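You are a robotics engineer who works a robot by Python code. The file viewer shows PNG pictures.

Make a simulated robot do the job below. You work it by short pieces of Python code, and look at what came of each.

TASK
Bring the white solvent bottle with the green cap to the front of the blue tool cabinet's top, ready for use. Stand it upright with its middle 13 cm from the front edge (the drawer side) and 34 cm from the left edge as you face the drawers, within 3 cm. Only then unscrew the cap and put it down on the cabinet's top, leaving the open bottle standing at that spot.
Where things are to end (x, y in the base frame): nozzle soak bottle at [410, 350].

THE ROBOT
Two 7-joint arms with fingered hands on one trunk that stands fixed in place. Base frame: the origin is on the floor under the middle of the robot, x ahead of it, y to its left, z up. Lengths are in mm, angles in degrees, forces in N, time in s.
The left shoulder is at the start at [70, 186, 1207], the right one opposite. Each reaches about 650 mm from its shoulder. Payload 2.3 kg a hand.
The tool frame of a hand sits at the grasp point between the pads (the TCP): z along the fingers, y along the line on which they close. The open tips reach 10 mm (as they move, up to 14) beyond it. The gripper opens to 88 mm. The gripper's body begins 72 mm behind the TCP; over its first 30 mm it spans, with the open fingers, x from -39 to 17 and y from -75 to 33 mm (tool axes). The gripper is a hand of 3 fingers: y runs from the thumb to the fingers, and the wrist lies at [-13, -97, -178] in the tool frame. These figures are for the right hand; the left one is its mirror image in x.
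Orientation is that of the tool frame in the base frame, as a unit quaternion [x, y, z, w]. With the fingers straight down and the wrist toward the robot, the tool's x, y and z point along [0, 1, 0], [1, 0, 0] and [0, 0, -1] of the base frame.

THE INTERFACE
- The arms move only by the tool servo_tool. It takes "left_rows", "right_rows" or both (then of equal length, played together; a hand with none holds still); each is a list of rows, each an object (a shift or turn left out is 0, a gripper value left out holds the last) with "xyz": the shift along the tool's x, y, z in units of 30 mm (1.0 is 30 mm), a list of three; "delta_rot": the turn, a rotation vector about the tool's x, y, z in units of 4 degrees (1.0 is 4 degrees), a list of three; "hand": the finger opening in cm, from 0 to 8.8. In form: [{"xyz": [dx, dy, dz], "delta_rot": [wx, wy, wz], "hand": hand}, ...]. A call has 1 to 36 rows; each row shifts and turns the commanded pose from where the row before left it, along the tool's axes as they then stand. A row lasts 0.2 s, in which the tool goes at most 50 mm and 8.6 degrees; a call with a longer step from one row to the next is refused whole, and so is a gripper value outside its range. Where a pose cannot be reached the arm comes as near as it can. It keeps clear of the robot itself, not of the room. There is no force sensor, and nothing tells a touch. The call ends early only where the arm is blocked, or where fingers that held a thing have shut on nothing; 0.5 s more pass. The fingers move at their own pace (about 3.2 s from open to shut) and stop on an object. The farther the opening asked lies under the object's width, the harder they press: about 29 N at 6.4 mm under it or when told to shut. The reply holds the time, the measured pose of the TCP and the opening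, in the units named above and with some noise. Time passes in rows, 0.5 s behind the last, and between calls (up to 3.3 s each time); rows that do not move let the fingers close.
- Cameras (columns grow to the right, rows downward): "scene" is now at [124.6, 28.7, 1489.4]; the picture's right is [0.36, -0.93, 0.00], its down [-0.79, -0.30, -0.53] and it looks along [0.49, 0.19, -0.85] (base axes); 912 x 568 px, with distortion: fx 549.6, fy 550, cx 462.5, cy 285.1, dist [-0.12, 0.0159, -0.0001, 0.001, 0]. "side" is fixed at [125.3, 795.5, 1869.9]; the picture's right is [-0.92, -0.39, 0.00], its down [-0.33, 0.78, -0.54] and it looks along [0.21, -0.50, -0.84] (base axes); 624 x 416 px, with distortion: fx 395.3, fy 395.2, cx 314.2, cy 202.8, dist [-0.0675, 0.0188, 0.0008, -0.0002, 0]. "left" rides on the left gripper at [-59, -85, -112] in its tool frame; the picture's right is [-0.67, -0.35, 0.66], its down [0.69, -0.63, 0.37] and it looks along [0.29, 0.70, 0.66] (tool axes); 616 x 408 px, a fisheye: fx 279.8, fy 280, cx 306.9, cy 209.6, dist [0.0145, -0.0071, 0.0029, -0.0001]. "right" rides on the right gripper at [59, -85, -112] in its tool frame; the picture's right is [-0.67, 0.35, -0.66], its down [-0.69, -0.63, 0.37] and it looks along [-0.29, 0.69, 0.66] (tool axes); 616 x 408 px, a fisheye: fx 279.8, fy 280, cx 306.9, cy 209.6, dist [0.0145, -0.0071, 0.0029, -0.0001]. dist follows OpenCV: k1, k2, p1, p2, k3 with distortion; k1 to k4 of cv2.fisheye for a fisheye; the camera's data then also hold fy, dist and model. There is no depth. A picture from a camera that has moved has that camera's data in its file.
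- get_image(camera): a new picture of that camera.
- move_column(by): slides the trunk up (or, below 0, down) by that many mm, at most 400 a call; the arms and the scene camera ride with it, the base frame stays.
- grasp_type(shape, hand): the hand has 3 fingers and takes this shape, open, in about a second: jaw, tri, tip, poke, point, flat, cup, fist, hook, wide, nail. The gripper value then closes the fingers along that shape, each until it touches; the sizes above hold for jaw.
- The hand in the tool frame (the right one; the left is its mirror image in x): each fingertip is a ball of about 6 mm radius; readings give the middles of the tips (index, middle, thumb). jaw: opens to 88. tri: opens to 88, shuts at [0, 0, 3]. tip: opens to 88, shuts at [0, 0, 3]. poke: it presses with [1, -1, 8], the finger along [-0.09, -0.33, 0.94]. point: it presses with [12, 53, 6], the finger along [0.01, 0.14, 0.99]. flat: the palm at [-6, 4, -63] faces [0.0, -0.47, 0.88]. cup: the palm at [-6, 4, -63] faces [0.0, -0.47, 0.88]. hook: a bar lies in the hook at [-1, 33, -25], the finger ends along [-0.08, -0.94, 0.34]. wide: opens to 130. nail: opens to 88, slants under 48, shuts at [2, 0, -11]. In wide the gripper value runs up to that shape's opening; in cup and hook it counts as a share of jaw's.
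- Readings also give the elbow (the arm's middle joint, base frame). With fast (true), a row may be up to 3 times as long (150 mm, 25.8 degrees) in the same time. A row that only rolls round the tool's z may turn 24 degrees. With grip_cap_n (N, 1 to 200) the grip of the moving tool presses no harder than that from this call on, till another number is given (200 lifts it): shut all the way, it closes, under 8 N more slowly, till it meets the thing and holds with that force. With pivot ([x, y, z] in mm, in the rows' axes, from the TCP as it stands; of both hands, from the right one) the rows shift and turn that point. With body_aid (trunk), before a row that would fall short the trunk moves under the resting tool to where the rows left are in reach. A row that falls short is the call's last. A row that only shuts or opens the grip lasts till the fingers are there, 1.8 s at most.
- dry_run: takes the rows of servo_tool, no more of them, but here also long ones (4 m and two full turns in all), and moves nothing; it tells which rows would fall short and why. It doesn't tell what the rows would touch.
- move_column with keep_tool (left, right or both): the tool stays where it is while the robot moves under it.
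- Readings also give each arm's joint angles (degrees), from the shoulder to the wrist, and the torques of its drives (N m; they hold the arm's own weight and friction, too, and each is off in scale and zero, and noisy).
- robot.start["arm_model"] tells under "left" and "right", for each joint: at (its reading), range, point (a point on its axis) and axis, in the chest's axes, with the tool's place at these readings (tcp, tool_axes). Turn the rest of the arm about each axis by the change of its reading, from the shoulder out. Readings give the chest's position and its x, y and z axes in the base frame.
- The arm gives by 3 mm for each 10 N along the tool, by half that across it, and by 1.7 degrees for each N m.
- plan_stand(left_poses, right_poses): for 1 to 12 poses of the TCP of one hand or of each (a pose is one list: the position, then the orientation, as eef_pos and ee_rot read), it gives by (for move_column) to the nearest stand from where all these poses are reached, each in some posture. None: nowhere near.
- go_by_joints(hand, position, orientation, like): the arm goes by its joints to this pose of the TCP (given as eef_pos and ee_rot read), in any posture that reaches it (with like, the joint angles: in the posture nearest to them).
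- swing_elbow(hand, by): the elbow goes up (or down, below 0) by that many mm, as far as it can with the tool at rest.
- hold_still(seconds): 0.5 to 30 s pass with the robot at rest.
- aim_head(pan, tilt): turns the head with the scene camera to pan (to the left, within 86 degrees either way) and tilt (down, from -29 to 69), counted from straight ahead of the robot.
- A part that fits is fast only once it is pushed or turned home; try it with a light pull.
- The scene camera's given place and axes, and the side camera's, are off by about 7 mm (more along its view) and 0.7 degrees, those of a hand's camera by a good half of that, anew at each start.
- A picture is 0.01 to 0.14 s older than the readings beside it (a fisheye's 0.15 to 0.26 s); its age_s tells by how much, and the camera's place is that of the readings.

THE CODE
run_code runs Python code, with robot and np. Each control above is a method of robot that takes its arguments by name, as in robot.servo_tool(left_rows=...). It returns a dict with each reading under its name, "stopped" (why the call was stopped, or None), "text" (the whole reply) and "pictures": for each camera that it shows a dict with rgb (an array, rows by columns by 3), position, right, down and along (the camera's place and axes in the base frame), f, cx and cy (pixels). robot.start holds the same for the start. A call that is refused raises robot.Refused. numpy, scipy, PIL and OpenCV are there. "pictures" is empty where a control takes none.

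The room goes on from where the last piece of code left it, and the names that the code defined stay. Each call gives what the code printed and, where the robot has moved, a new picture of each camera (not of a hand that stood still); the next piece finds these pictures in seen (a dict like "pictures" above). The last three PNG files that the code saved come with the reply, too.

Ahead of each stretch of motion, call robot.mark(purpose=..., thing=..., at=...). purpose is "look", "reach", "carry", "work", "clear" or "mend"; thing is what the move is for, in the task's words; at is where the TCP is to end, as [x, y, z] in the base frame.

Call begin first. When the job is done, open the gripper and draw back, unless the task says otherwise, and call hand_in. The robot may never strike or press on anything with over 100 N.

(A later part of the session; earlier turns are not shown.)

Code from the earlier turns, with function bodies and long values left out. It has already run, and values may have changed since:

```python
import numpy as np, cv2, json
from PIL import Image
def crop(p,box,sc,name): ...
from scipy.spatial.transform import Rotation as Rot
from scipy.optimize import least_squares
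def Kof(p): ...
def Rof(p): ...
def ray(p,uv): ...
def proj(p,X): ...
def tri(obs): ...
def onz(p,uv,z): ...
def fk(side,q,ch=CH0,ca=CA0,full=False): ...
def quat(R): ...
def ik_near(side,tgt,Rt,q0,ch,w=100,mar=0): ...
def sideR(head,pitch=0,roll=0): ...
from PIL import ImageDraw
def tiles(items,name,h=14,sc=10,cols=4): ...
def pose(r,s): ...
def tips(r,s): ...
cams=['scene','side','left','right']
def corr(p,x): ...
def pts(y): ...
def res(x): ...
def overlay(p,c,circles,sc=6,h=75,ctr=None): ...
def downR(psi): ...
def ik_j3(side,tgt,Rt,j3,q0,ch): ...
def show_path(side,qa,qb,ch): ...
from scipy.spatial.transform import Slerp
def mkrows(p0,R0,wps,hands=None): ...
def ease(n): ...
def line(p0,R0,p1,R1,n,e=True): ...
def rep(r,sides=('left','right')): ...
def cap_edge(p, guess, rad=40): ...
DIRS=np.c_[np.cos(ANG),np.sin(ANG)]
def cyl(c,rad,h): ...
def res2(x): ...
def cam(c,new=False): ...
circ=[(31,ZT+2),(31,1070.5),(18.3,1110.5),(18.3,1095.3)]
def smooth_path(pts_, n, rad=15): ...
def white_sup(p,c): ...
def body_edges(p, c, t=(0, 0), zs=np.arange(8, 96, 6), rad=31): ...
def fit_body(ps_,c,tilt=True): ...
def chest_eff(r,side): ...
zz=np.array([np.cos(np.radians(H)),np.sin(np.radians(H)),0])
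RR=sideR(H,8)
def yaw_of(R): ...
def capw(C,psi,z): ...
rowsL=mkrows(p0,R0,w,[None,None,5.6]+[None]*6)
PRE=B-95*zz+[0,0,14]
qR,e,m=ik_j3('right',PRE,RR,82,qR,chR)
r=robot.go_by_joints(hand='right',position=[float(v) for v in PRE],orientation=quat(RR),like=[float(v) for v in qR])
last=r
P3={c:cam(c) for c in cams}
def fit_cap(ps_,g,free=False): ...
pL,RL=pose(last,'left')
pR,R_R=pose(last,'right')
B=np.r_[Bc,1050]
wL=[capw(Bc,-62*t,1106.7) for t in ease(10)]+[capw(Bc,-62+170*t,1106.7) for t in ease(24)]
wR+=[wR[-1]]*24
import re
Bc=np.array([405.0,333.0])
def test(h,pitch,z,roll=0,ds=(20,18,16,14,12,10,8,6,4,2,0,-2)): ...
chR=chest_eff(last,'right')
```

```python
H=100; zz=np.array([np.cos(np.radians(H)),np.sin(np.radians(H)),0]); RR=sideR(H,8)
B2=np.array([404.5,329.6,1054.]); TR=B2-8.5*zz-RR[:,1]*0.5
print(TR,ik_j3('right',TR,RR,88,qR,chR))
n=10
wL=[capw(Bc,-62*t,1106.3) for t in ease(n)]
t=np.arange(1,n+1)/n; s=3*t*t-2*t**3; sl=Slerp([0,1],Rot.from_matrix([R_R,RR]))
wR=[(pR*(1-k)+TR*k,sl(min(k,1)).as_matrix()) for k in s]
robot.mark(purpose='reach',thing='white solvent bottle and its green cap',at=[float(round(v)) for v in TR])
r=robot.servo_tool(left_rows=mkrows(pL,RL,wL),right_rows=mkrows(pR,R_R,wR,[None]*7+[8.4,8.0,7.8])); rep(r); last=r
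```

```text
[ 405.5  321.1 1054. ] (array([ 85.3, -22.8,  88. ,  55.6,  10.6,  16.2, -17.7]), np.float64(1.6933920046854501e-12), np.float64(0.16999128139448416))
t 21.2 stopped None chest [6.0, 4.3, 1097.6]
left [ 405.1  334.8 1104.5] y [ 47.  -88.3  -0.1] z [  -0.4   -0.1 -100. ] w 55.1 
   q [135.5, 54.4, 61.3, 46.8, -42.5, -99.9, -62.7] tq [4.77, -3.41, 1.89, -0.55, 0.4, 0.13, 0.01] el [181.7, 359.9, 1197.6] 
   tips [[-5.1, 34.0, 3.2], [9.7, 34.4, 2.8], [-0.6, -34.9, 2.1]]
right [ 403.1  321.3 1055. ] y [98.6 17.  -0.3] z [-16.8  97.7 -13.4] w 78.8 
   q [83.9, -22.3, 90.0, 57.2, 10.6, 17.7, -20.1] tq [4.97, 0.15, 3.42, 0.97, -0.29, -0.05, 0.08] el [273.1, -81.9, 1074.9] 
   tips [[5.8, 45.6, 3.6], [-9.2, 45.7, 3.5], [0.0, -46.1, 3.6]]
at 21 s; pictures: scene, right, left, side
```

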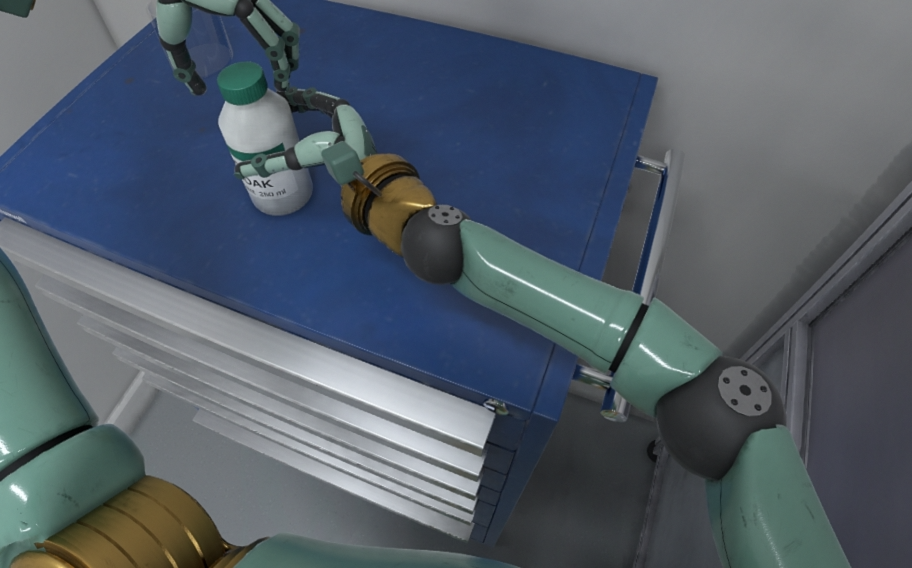

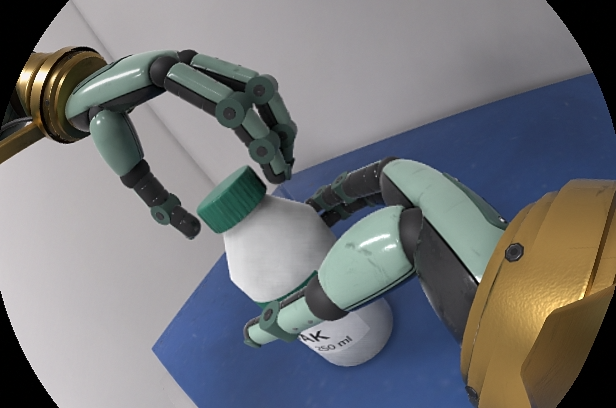

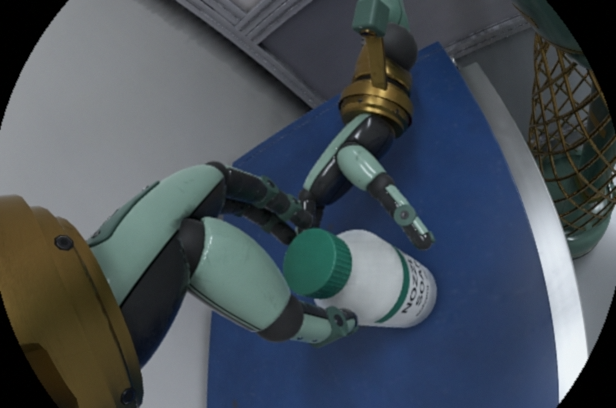

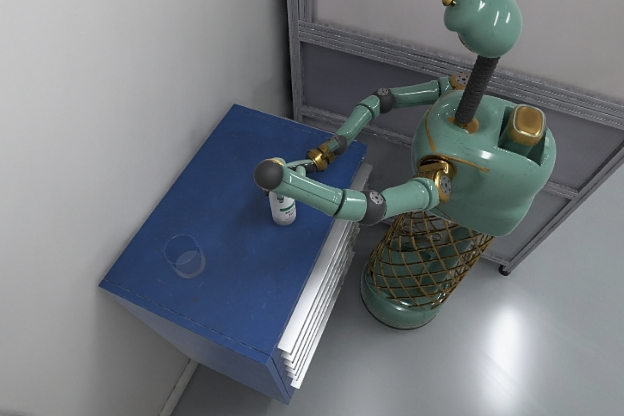

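```python
P4={c:cam(c) for c in cams}
print('body',fit_body([P4[c] for c in('scene','left','right')],Bc,False),fit_body([P4['left'],P3['left']],Bc,False),fit_body([P4['left'],P3['left'],P3['right'],P4['right']],Bc,False))
print('cap',fit_cap([P4[c] for c in('scene','left','right')],[404,333,1110]),fit_cap([P4['left'],P3['left']],[404,333,1110]),fit_cap([P4['right'],P3['right']],[404,333,1110]),fit_cap([P4['left'],P3['left'],P4['right'],P3['right']],[404,333,1110]))
print(tips(last,'left'),tips(last,'right'))
def ov2(p,c,circ,r,name,sc=4,h=125):
    im=overlay(p,c,circ,sc=sc,h=h,ctr=[c[0],c[1],1070]); u=proj(p,[c[0],c[1],1070])[0]; u0,v0=int(u[0])-h,int(u[1])-h; d=ImageDraw.Draw(im)
    for s in('left','right'):
        for X in tips(r,s):
            x,y=(proj(p,X)[0]-[u0,v0]+.5)*sc; rad=6*p['f']/np.linalg.norm(X-p['position'])*sc; d.ellipse([x-rad,y-rad,x+rad,y+rad],outline='yellow')
    im.save(name)
ov2(P4['left'],Bc,circ,last,'a.png');ov2(P4['right'],Bc,circ,last,'b.png');ov2(P4['scene'],Bc,circ,last,'c.png')
```

```text
body (array([406.8, 332.1,   0. ,   0. ,  31.1]), 65, np.float64(0.26682123851480277)) (array([404.9, 333. ,   0. ,   0. ,  30.7]), 58, np.float64(0.13255451380523198)) (array([405.9, 332.9,   0. ,   0. ,  30.7]), 94, np.float64(0.31313840976892493))
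cap (array([ 406.5,  332.1, 1111.9]), np.float64(0.7933954720322447)) (array([ 404.7,  332.7, 1111.4]), np.float64(0.6182449265816388)) (array([ 407.7,  336.7, 1110.7]), np.float64(0.46466545175859153)) (array([ 406.3,  332.7, 1111.6]), np.float64(0.9717484256741642))
[[ 416.6  302.4 1101.3]
 [ 429.8  309.  1101.6]
 [ 388.2  365.3 1102.4]] [[ 447.3  333.3 1060.1]
 [ 447.7  331.2 1045.3]
 [ 357.1  317.  1054.7]]
at 21 s; pictures: a.png, b.png, c.png
```

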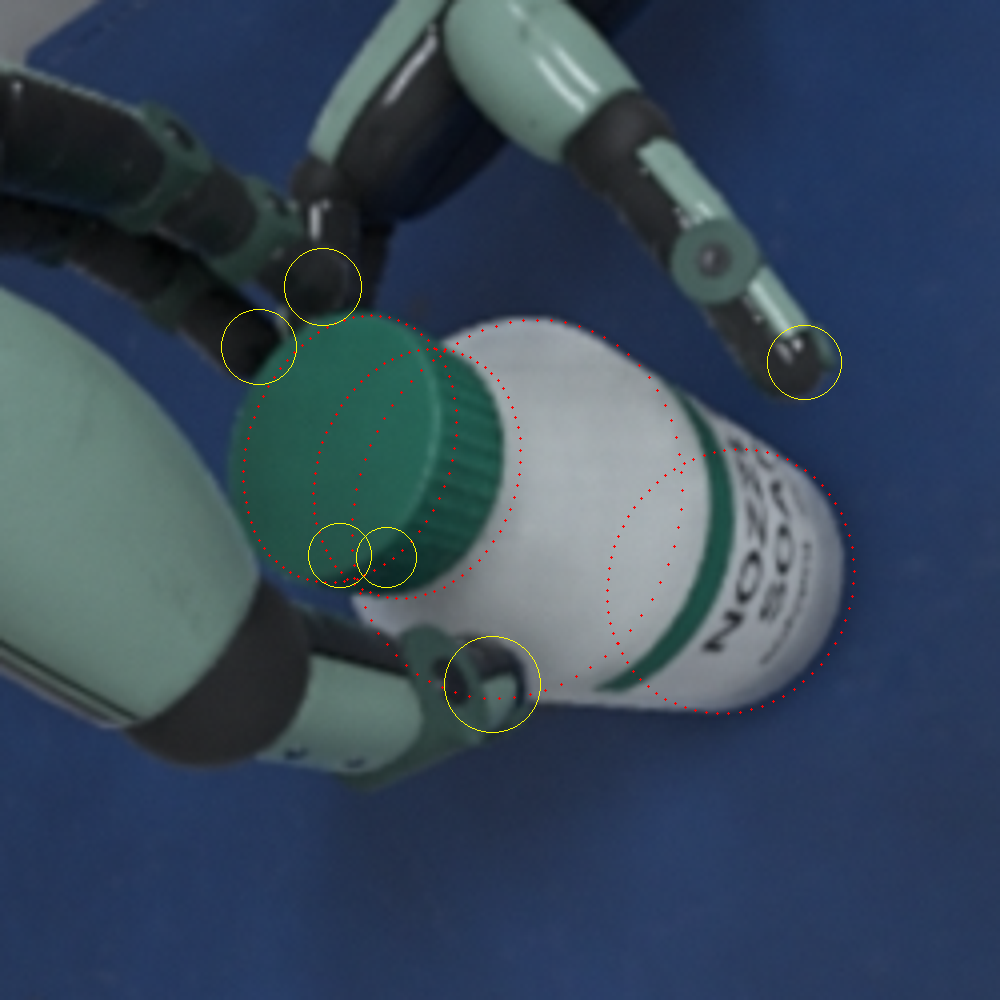

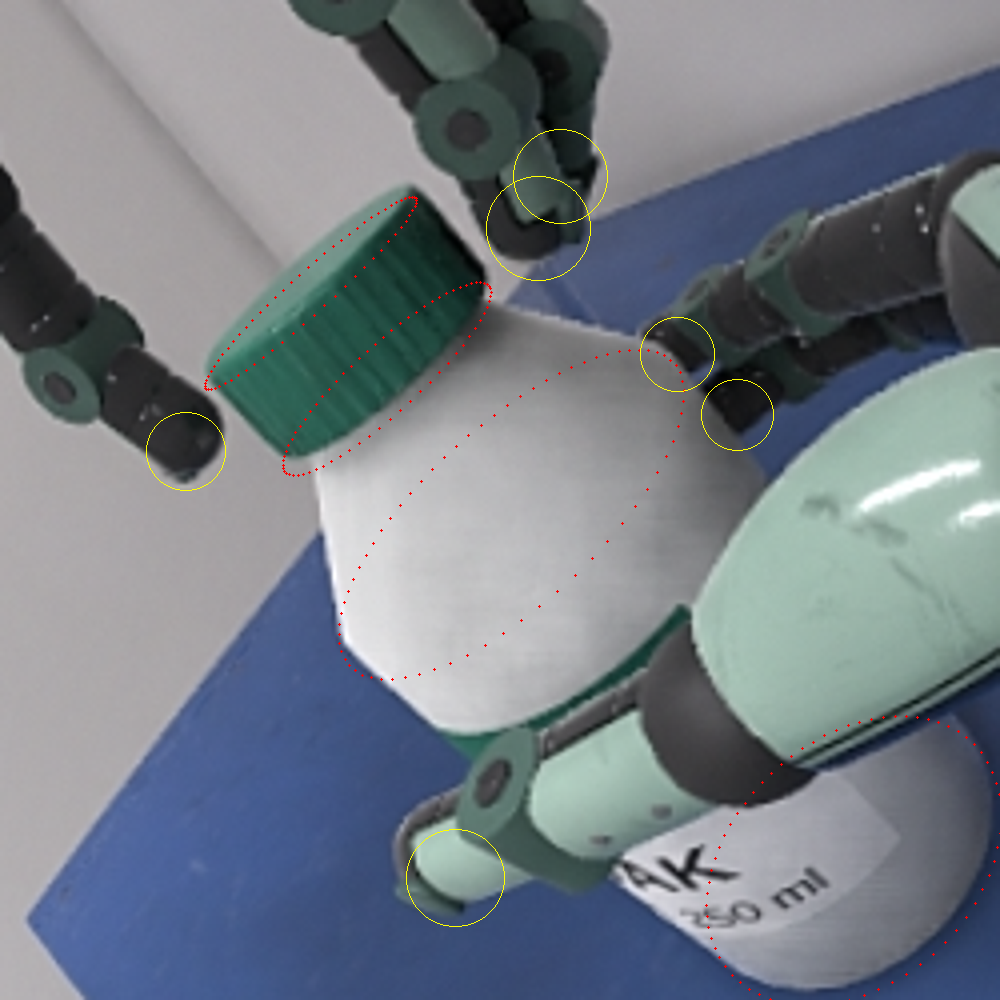

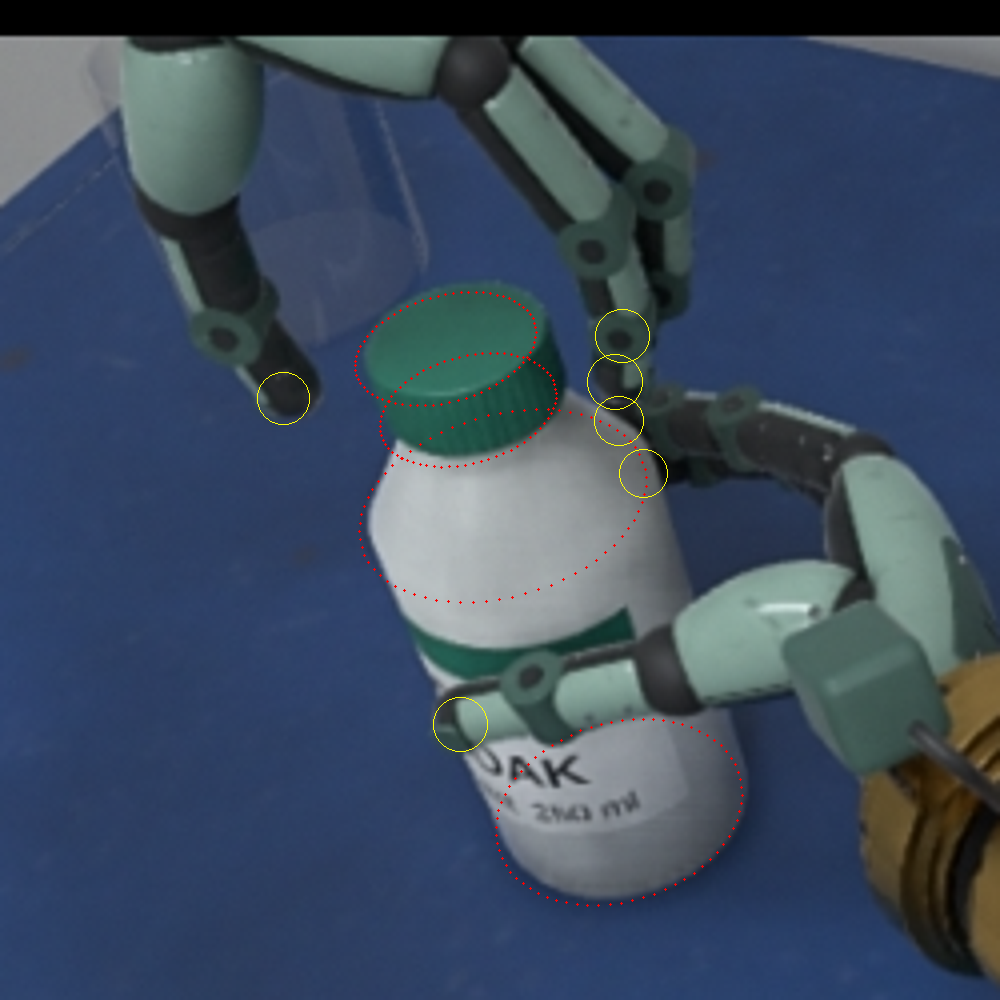

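```python
pL,RL=pose(last,'left'); pR,R_R=pose(last,'right')
def sh(R,d,hand=None):
    row={'xyz':[float(v) for v in R.T@np.array(d,float)/30]}
    if hand is not None: row['hand']=hand
    return row
L=[sh(RL,[-.3,-.8,1.3],4.6),{'hand':1.6},sh(RL,[-1.4,-2.2,-.7]),{'hand':1.6}]
Rr=[sh(R_R,[2.5,.6,0]),{'hand':7.2},{'hand':7.2},{'hand':4.8}]
r=robot.servo_tool(left_rows=L,right_rows=Rr); rep(r); last=r
print(r['text'][:200])
print(tips(last,'left'),tips(last,'right'))
```

```text
t 23.4 stopped None chest [5.9, 4.1, 1097.6]
left [ 403.1  332.3 1106.3] y [ 47.  -88.3  -0.1] z [  -0.4   -0.1 -100. ] w 28.6 
   q [136.1, 54.8, 61.2, 48.0, -42.6, -99.6, -62.0] tq [4.57, -4.15, 2.19, -0.25, 0.66, -0.16, 0.12] el [182.9, 361.6, 1195.7] 
   tips [[-5.0, 20.9, 3.2], [9.9, 21.0, 2.6], [-0.3, -21.1, 1.8]]
right [ 404.7  320.  1054.2] y [98.6 17.  -0.3] z [-16.8  97.7 -13.4] w 46.5 
   q [84.0, -22.2, 89.8, 56.6, 10.7, 16.9, -20.1] tq [5.16, -0.54, 3.0, 0.28, -0.15, -0.03, 0.06] el [273.1, -81.9, 1074.9] 
   tips [[5.2, 32.3, 3.0], [-8.6, 32.5, 3.2], [-0.2, -31.3, 3.2]]
time_s: 23.4
left_eef_pos: [403.1, 332.3, 1106.3]
left_ee_rot: [0.97, 0.242, -0.002, 0.0]
left_width: 28.6
left_shape: jaw
left_fingertips: [[-5.0, 20.9, 3.2], [9.9, 21.0, 2.6], [-0.3, -21.1, 1.8]]
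le
[[ 408.5  311.5 1103.1]
 [ 421.7  318.4 1103.6]
 [ 392.9  350.8 1104.5]] [[ 435.9  329.1 1058.8]
 [ 436.4  327.5 1045.1]
 [ 373.3  317.8 1053.7]]
at 23 s; pictures: scene, right, left, side
```

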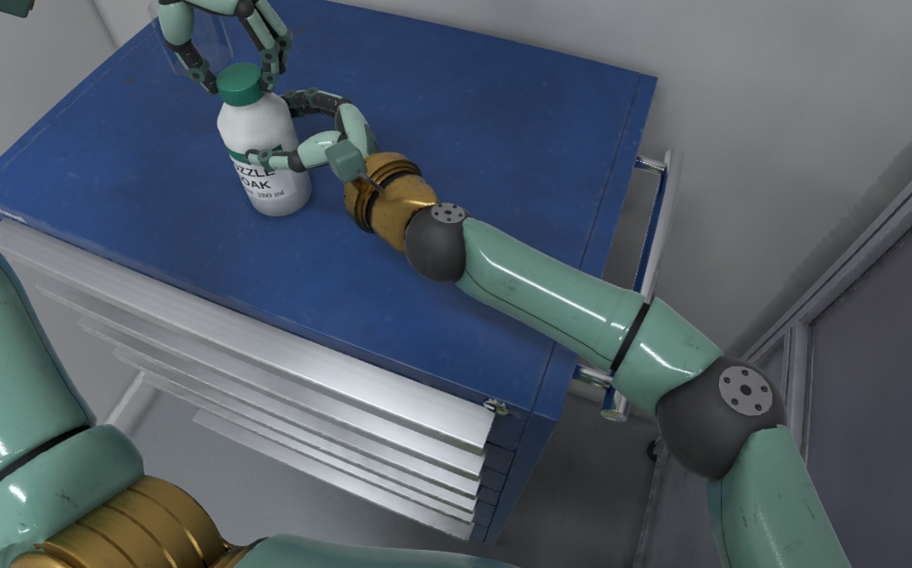

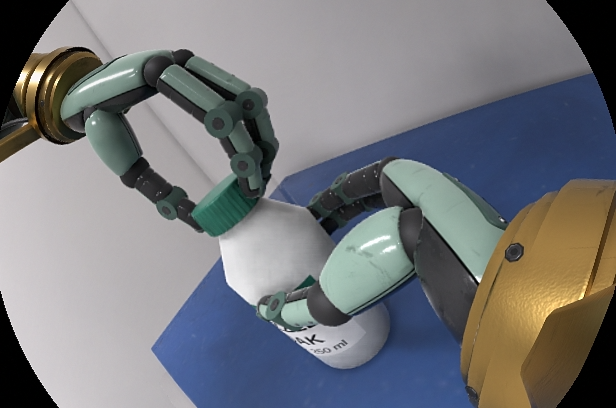

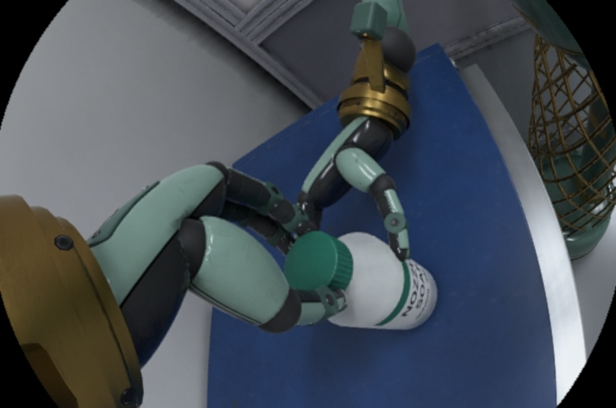

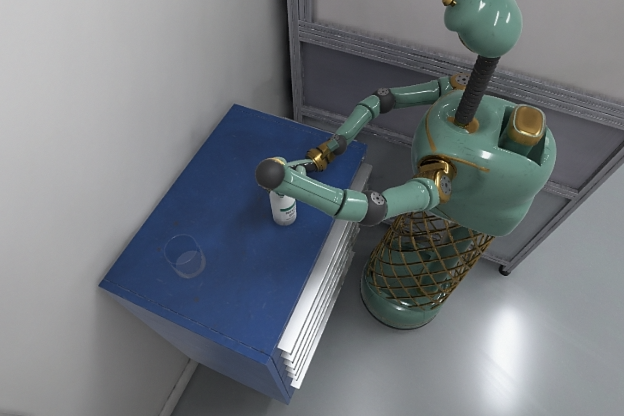

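```python
P5={c:cam(c) for c in cams}
x5=fit_body([P5[c] for c in('scene','left','right')],[405,331],True); print(x5, fit_body([P4[c] for c in('scene','left','right')],[405,331],True))
ov2(P5['left'],x5[0],circ,last,'a.png',sc=5,h=100);ov2(P5['right'],x5[0],circ,last,'b.png');ov2(P5['scene'],x5[0],circ,last,'c.png',sc=5,h=100)
g=robot.get_image(camera='left'); print({k:v for k,v in g.items() if k not in('pictures','text')})
```

```text
(array([403.5, 330.2,   0.9,   0.2,  30.7]), 63, np.float64(0.28096578613878265)) (array([406.4, 332. ,   1.1,   0.5,  31.1]), 65, np.float64(0.22985302437834854))
{'stopped': None, 'taken': ''}
at 23 s; pictures: a.png, b.png, c.png
```

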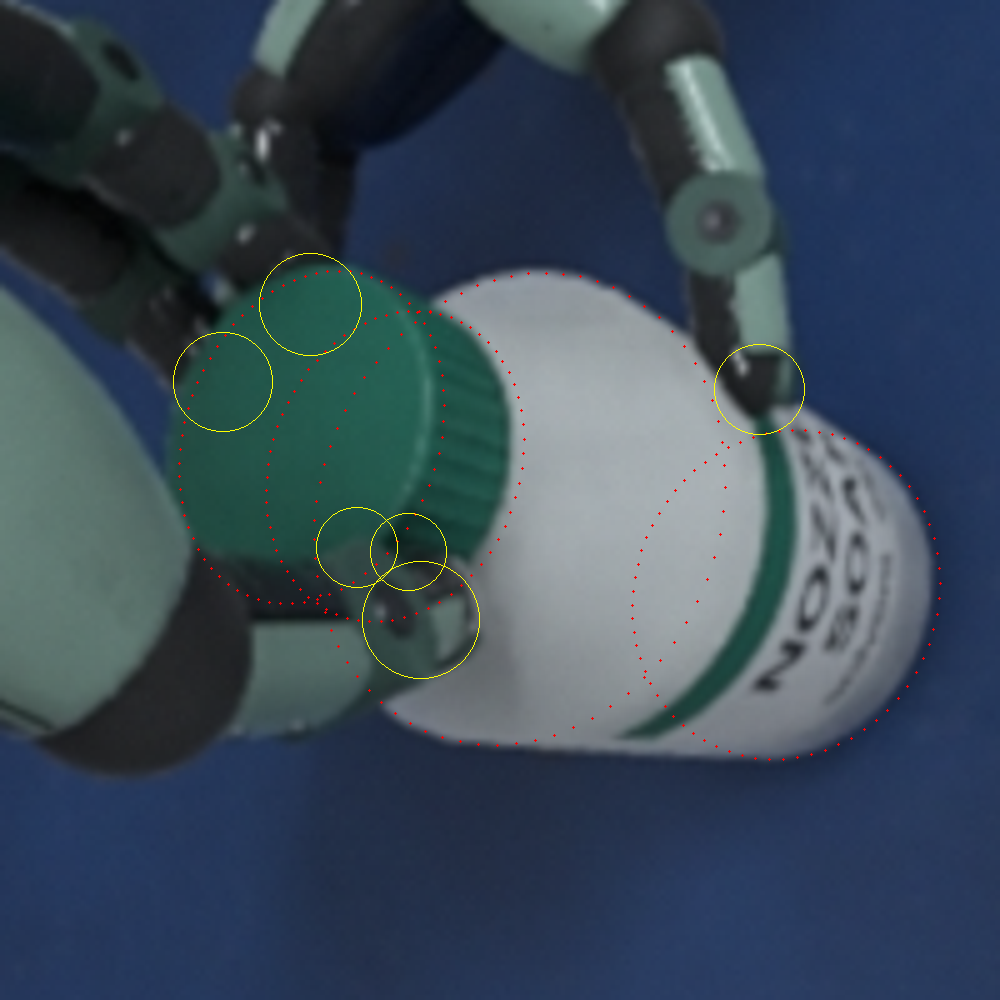

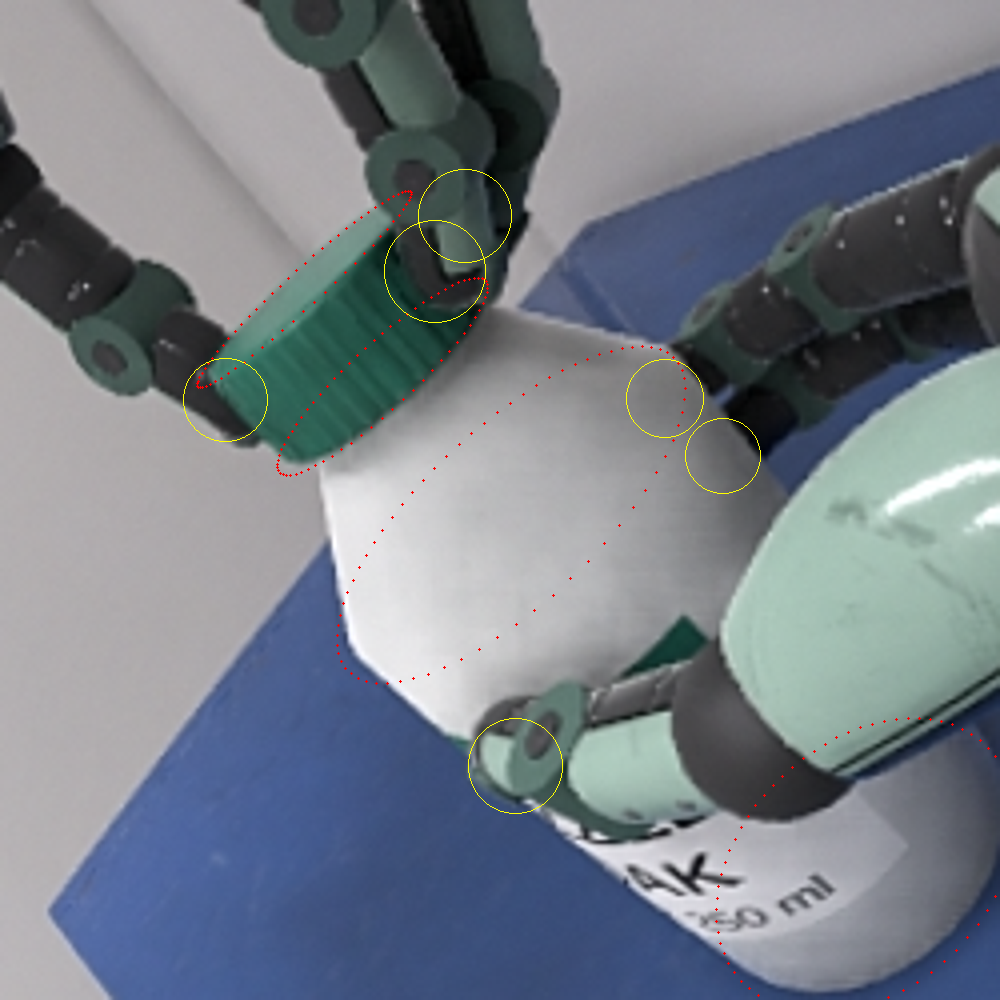

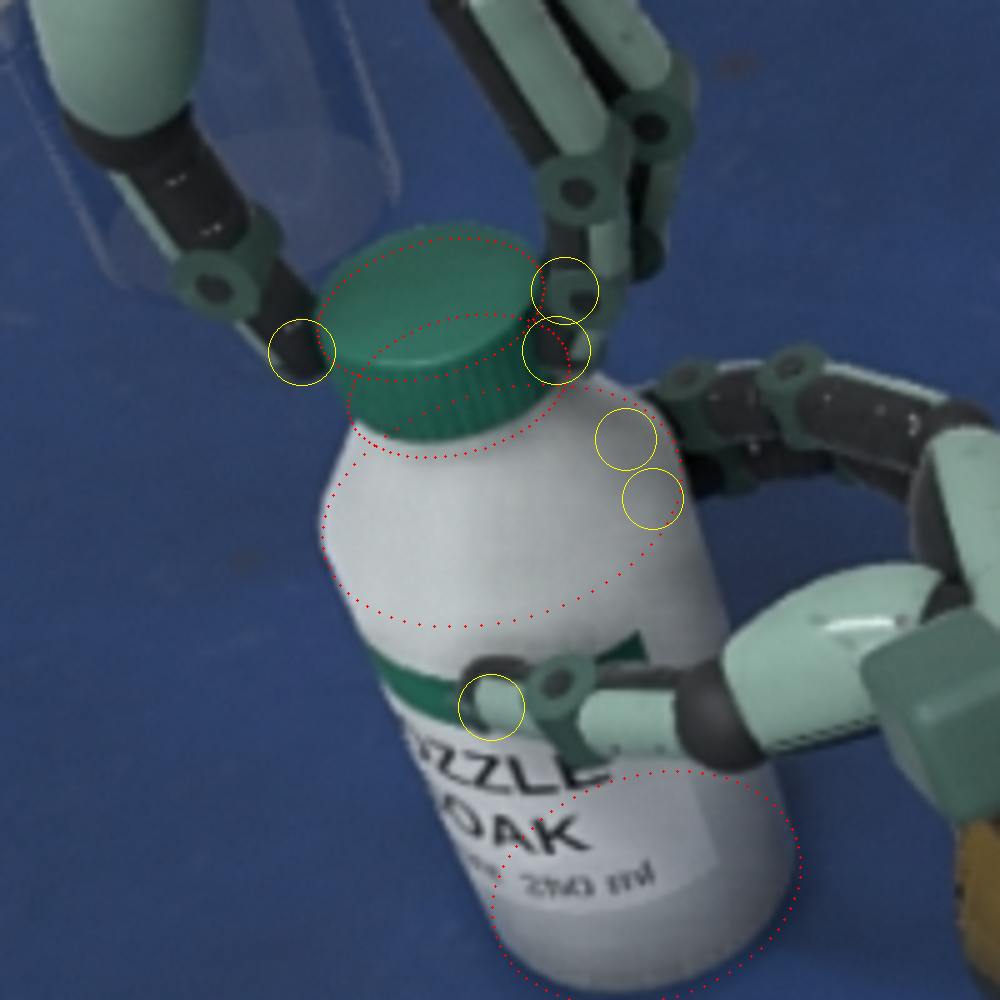

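```python
PIV=[1.6,1.2,0]
def turn_rows(steps,pitch=3.0,hand=None):
    rows=[{'xyz':[0,0,-pitch*a/360/30],'delta_rot':[0,0,-a/4]} for a in steps]
    if hand is not None: rows[0]['hand']=hand
    return rows
robot.mark(purpose='work',thing='green cap',at=[404,331,1107])
L=[{'hand':0}]+turn_rows([3,5,7,8,8,8,6])
r=robot.servo_tool(left_rows=L,right_rows=[{'hand':0}]+[{}]*7) if False else None
r=robot.servo_tool(left_rows=[{'hand':0}],right_rows=[{'hand':0}]); rep(r); last=r
if r['stopped'] is None and r['right_width']>40:
    r=robot.servo_tool(left_rows=turn_rows([3,5,7,8,8,8,6]),pivot=PIV); rep(r); last=r
```

```text
t 24.1 stopped None chest [6.1, 4.1, 1097.6]
left [ 403.   332.3 1106.2] y [ 47.  -88.3  -0.1] z [  -0.4   -0.1 -100. ] w 28.8 
   q [136.2, 54.9, 61.2, 48.2, -42.6, -99.6, -61.9] tq [5.05, -3.52, 2.22, 0.12, 0.67, 0.11, 0.08] el [178.8, 363.9, 1196.3] 
   tips [[-5.0, 20.9, 3.2], [9.9, 21.0, 2.6], [0.0, -22.4, 1.5]]
right [ 405.1  320.1 1054.3] y [98.6 17.  -0.3] z [-16.8  97.7 -13.4] w 44.7 
   q [84.1, -22.2, 89.8, 56.5, 10.8, 16.9, -20.1] tq [5.04, -0.97, 2.72, 0.82, -0.12, -0.25, 0.02] el [273.3, -78.2, 1074.1] 
   tips [[4.6, 31.6, 2.7], [-10.5, 31.7, 3.3], [-0.2, -31.3, 3.2]]
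t 25.9 stopped None chest [3.3, 3.0, 1096.3]
left [ 404.1  330.1 1106.6] y [ 95.7 -29.    0.5] z [   0.6    0.2 -100. ] w 25.8 
   q [157.9, 67.5, 49.5, 85.2, -67.6, -78.5, -3.0] tq [2.62, -4.53, 2.31, 0.31, 1.03, 0.22, 0.19] el [122.0, 392.9, 1184.4] 
   tips [[-2.9, 22.2, 2.9], [10.5, 18.7, 3.3], [-7.0, -20.1, 2.2]]
right [ 405.3  319.3 1055.1] y [98.5 17.2 -0.3] z [-17.   97.6 -13.2] w 43.6 
   q [84.2, -22.2, 89.6, 56.1, 11.1, 16.3, -20.2] tq [5.03, -2.09, 2.4, 0.93, -0.13, -0.12, 0.02] el [273.3, -78.2, 1074.1] 
   tips [[5.1, 32.4, 4.1], [-10.4, 32.0, 4.2], [-0.2, -31.3, 3.2]]
at 26 s; pictures: scene, left, side
```

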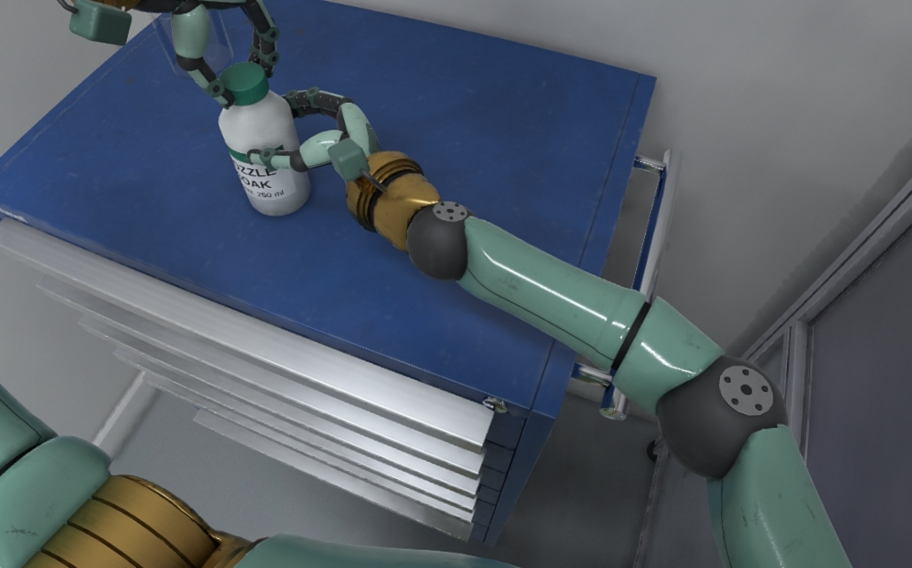

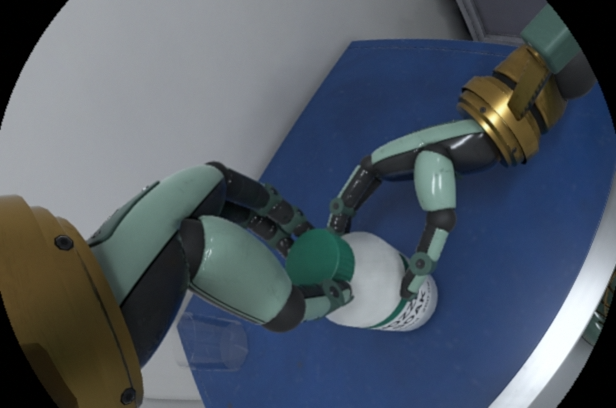

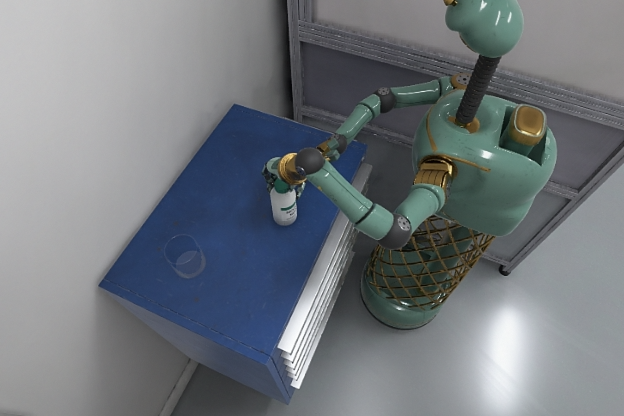

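```python
P6={c:cam(c,c=='right') for c in cams}
print(fit_body([P6[c] for c in('scene','left','right')],[405,331],True))
def side_by(ps_,box,sc,name,gain=1.8):
    ims=[Image.fromarray(np.clip(p['rgb'].astype(float)*gain,0,255).astype(np.uint8)).crop(box) for p in ps_]
    w,h=ims[0].size; im=Image.new('RGB',(w*sc*len(ims),h*sc))
    for i,a in enumerate(ims): im.paste(a.resize((w*sc,h*sc),Image.BICUBIC),(i*w*sc,0))
    im.save(name)
side_by([P5['right'],P6['right']],(175,155,285,265),7,'a.png')
side_by([P5['left'],P6['left']],(265,210,375,330),7,'b.png')
side_by([P5['scene'],P6['scene']],(200,40,330,220),5,'c.png',1.3)
```

```text
(array([405.7, 333.8,  -0.2,  -5.7,  30.8]), 58, np.float64(0.2790363089597463))
at 26 s; pictures: a.png, b.png, c.png
```

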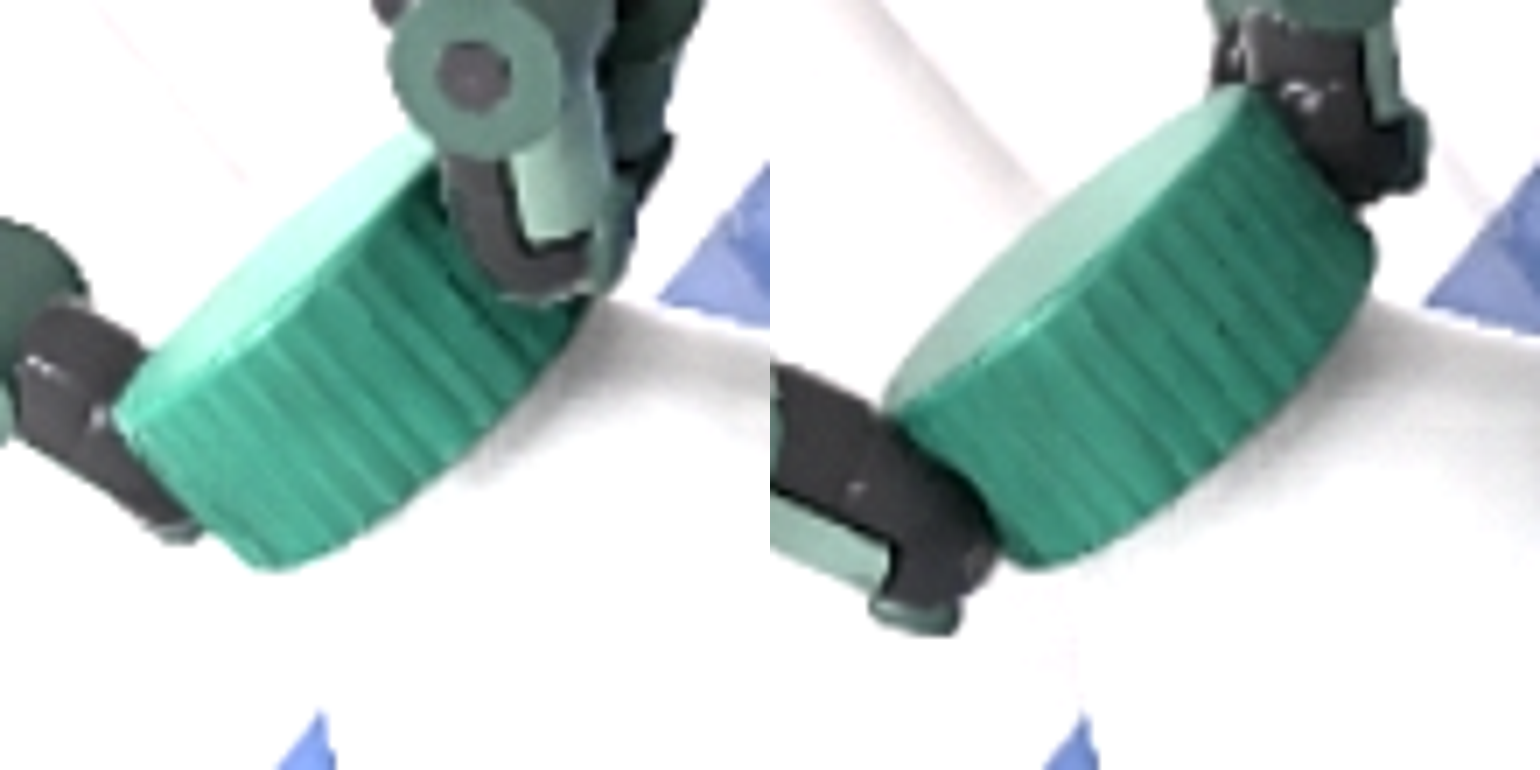

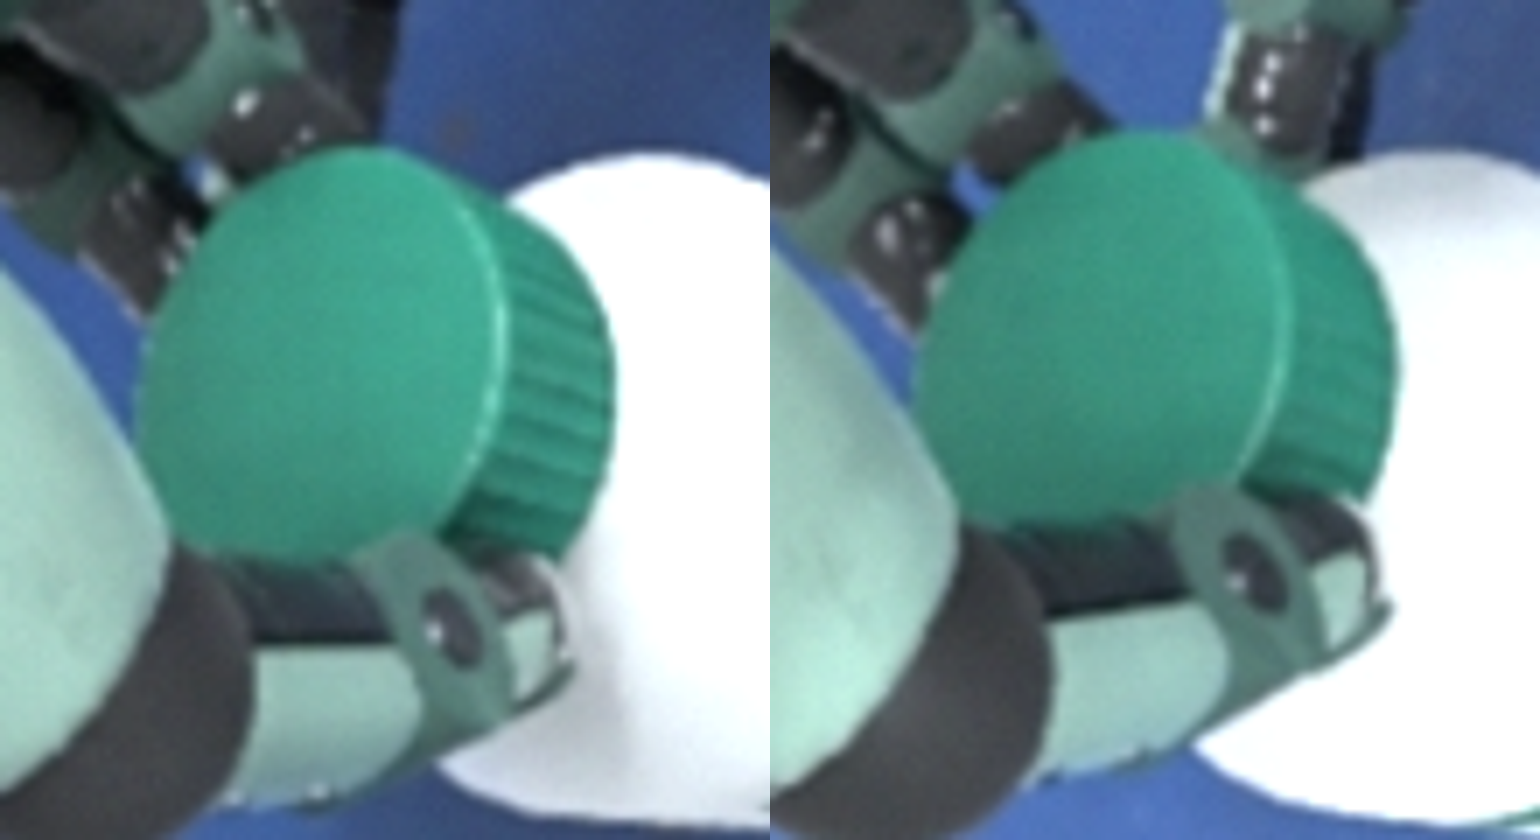

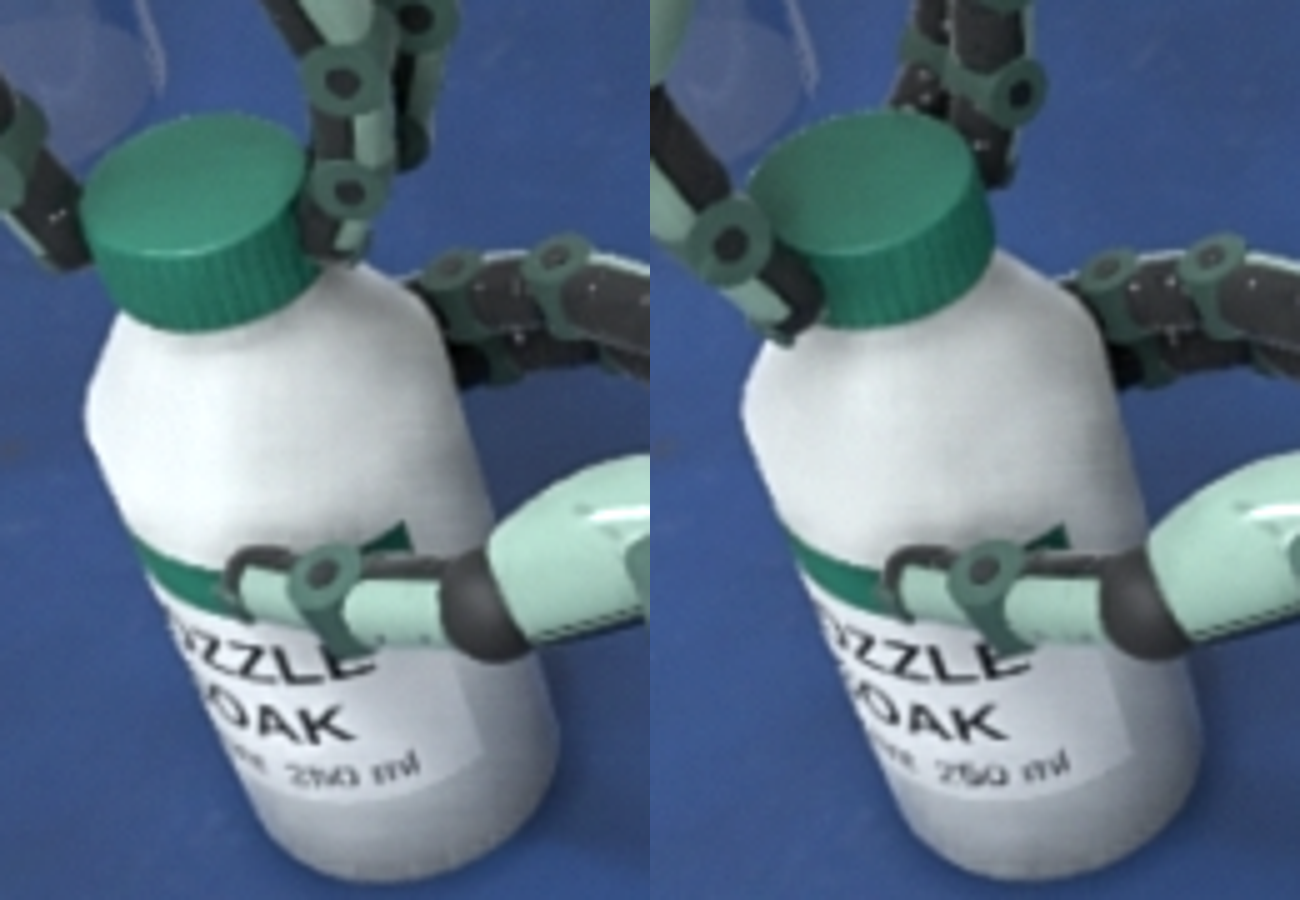

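```python
def circ_center(r,s='left'):
    t=np.array(r[s+'_fingertips'])[:,:2]; A=2*(t[1:]-t[0]); b=(t[1:]**2).sum(1)-(t[0]**2).sum(); c=np.linalg.solve(A,b); return c,np.linalg.norm(t[0]-c)
print(circ_center(last))
pL,RL=pose(last,'left')
steps=[4,7]+[8.4]*12+[5,3]
rows=turn_rows(steps)
psi=yaw_of(RL)
for i in range(3):
    d=downR(psi).T@np.array([-.1,.6,0])/30; rows[i]['xyz']=[float(a+b) for a,b in zip(rows[i]['xyz'],d)]; psi+=steps[i]
d=robot.dry_run(left_rows=rows); print(d['text'])
if d['text'].startswith('every'):
    r=robot.servo_tool(left_rows=rows,pivot=[-1.2,1.2,0]); rep(r); last=r; print(circ_center(last))
```

```text
(array([-1.4,  0.7]), np.float64(21.5533746945763))
every row is in reach
left fingertips at the last pose, as now bent (base frame): [[401.0, 354.0, 1105.0], [388.0, 348.0, 1105.0], [414.0, 314.0, 1106.0]]
t 29.5 stopped None chest [4.2, 2.4, 1096.8]
left [ 402.6  328.7 1107.9] y [-22.4  97.4   0.8] z [   0.1    0.8 -100. ] w 26.0 
   q [149.2, 23.2, 26.2, 69.1, -66.3, -105.2, 112.4] tq [5.48, -2.9, 1.78, -1.29, 0.64, -0.23, -0.08] el [198.2, 267.5, 1269.0] 
   tips [[-5.9, 22.3, 2.5], [9.4, 21.4, 2.7], [0.6, -19.6, 1.8]]
right [ 404.9  321.1 1056.4] y [98.5 17.1 -0.3] z [-16.9  97.6 -13.5] w 43.1 
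   q [84.2, -22.5, 89.6, 56.1, 11.0, 16.6, -20.2] tq [5.1, -0.38, 2.3, 0.44, -0.07, 0.18, 0.04] el [274.8, -74.3, 1074.9] 
   tips [[4.6, 30.6, 4.2], [-10.4, 32.0, 4.2], [0.1, -33.2, 2.7]]
(array([0.6, 1.9]), np.float64(21.450087169543757))
at 30 s; pictures: scene, left, side
```

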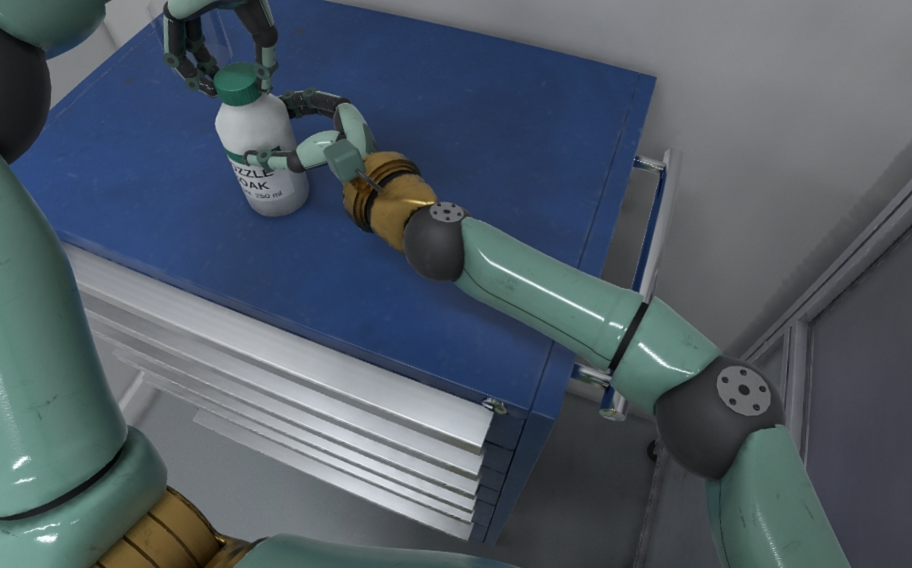

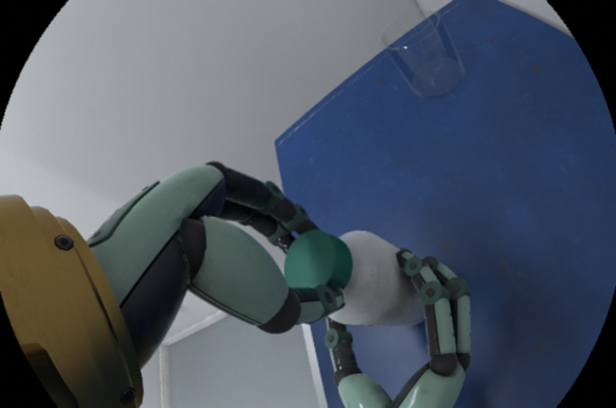

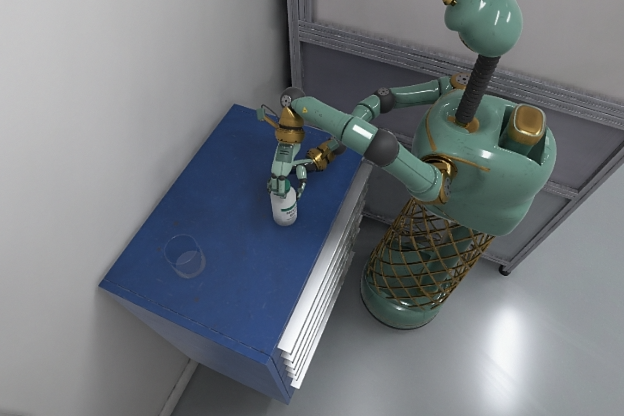

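```python
P7={c:cam(c,c=='right') for c in cams}
x7=fit_body([P7[c] for c in cams],[404,332],True); print(x7, fit_body([P7[c] for c in ('scene','right','left')],[404,332],True))
side_by([P4['right'],P7['right']],(170,140,420,390),3,'a.png',1.1)
side_by([P5['right'],P7['right']],(175,155,285,265),7,'b.png',1.15)
side_by([P4['scene'],P7['scene']],(200,40,330,220),5,'c.png',1.2)
```

```text
(array([404.3, 333.2,  -0.4,  -1.6,  31. ]), 64, np.float64(0.2957608016955362)) (array([404.2, 333.4,  -0.8,  -2.5,  30.8]), 37, np.float64(0.14819741648871165))
at 30 s; pictures: a.png, b.png, c.png
```

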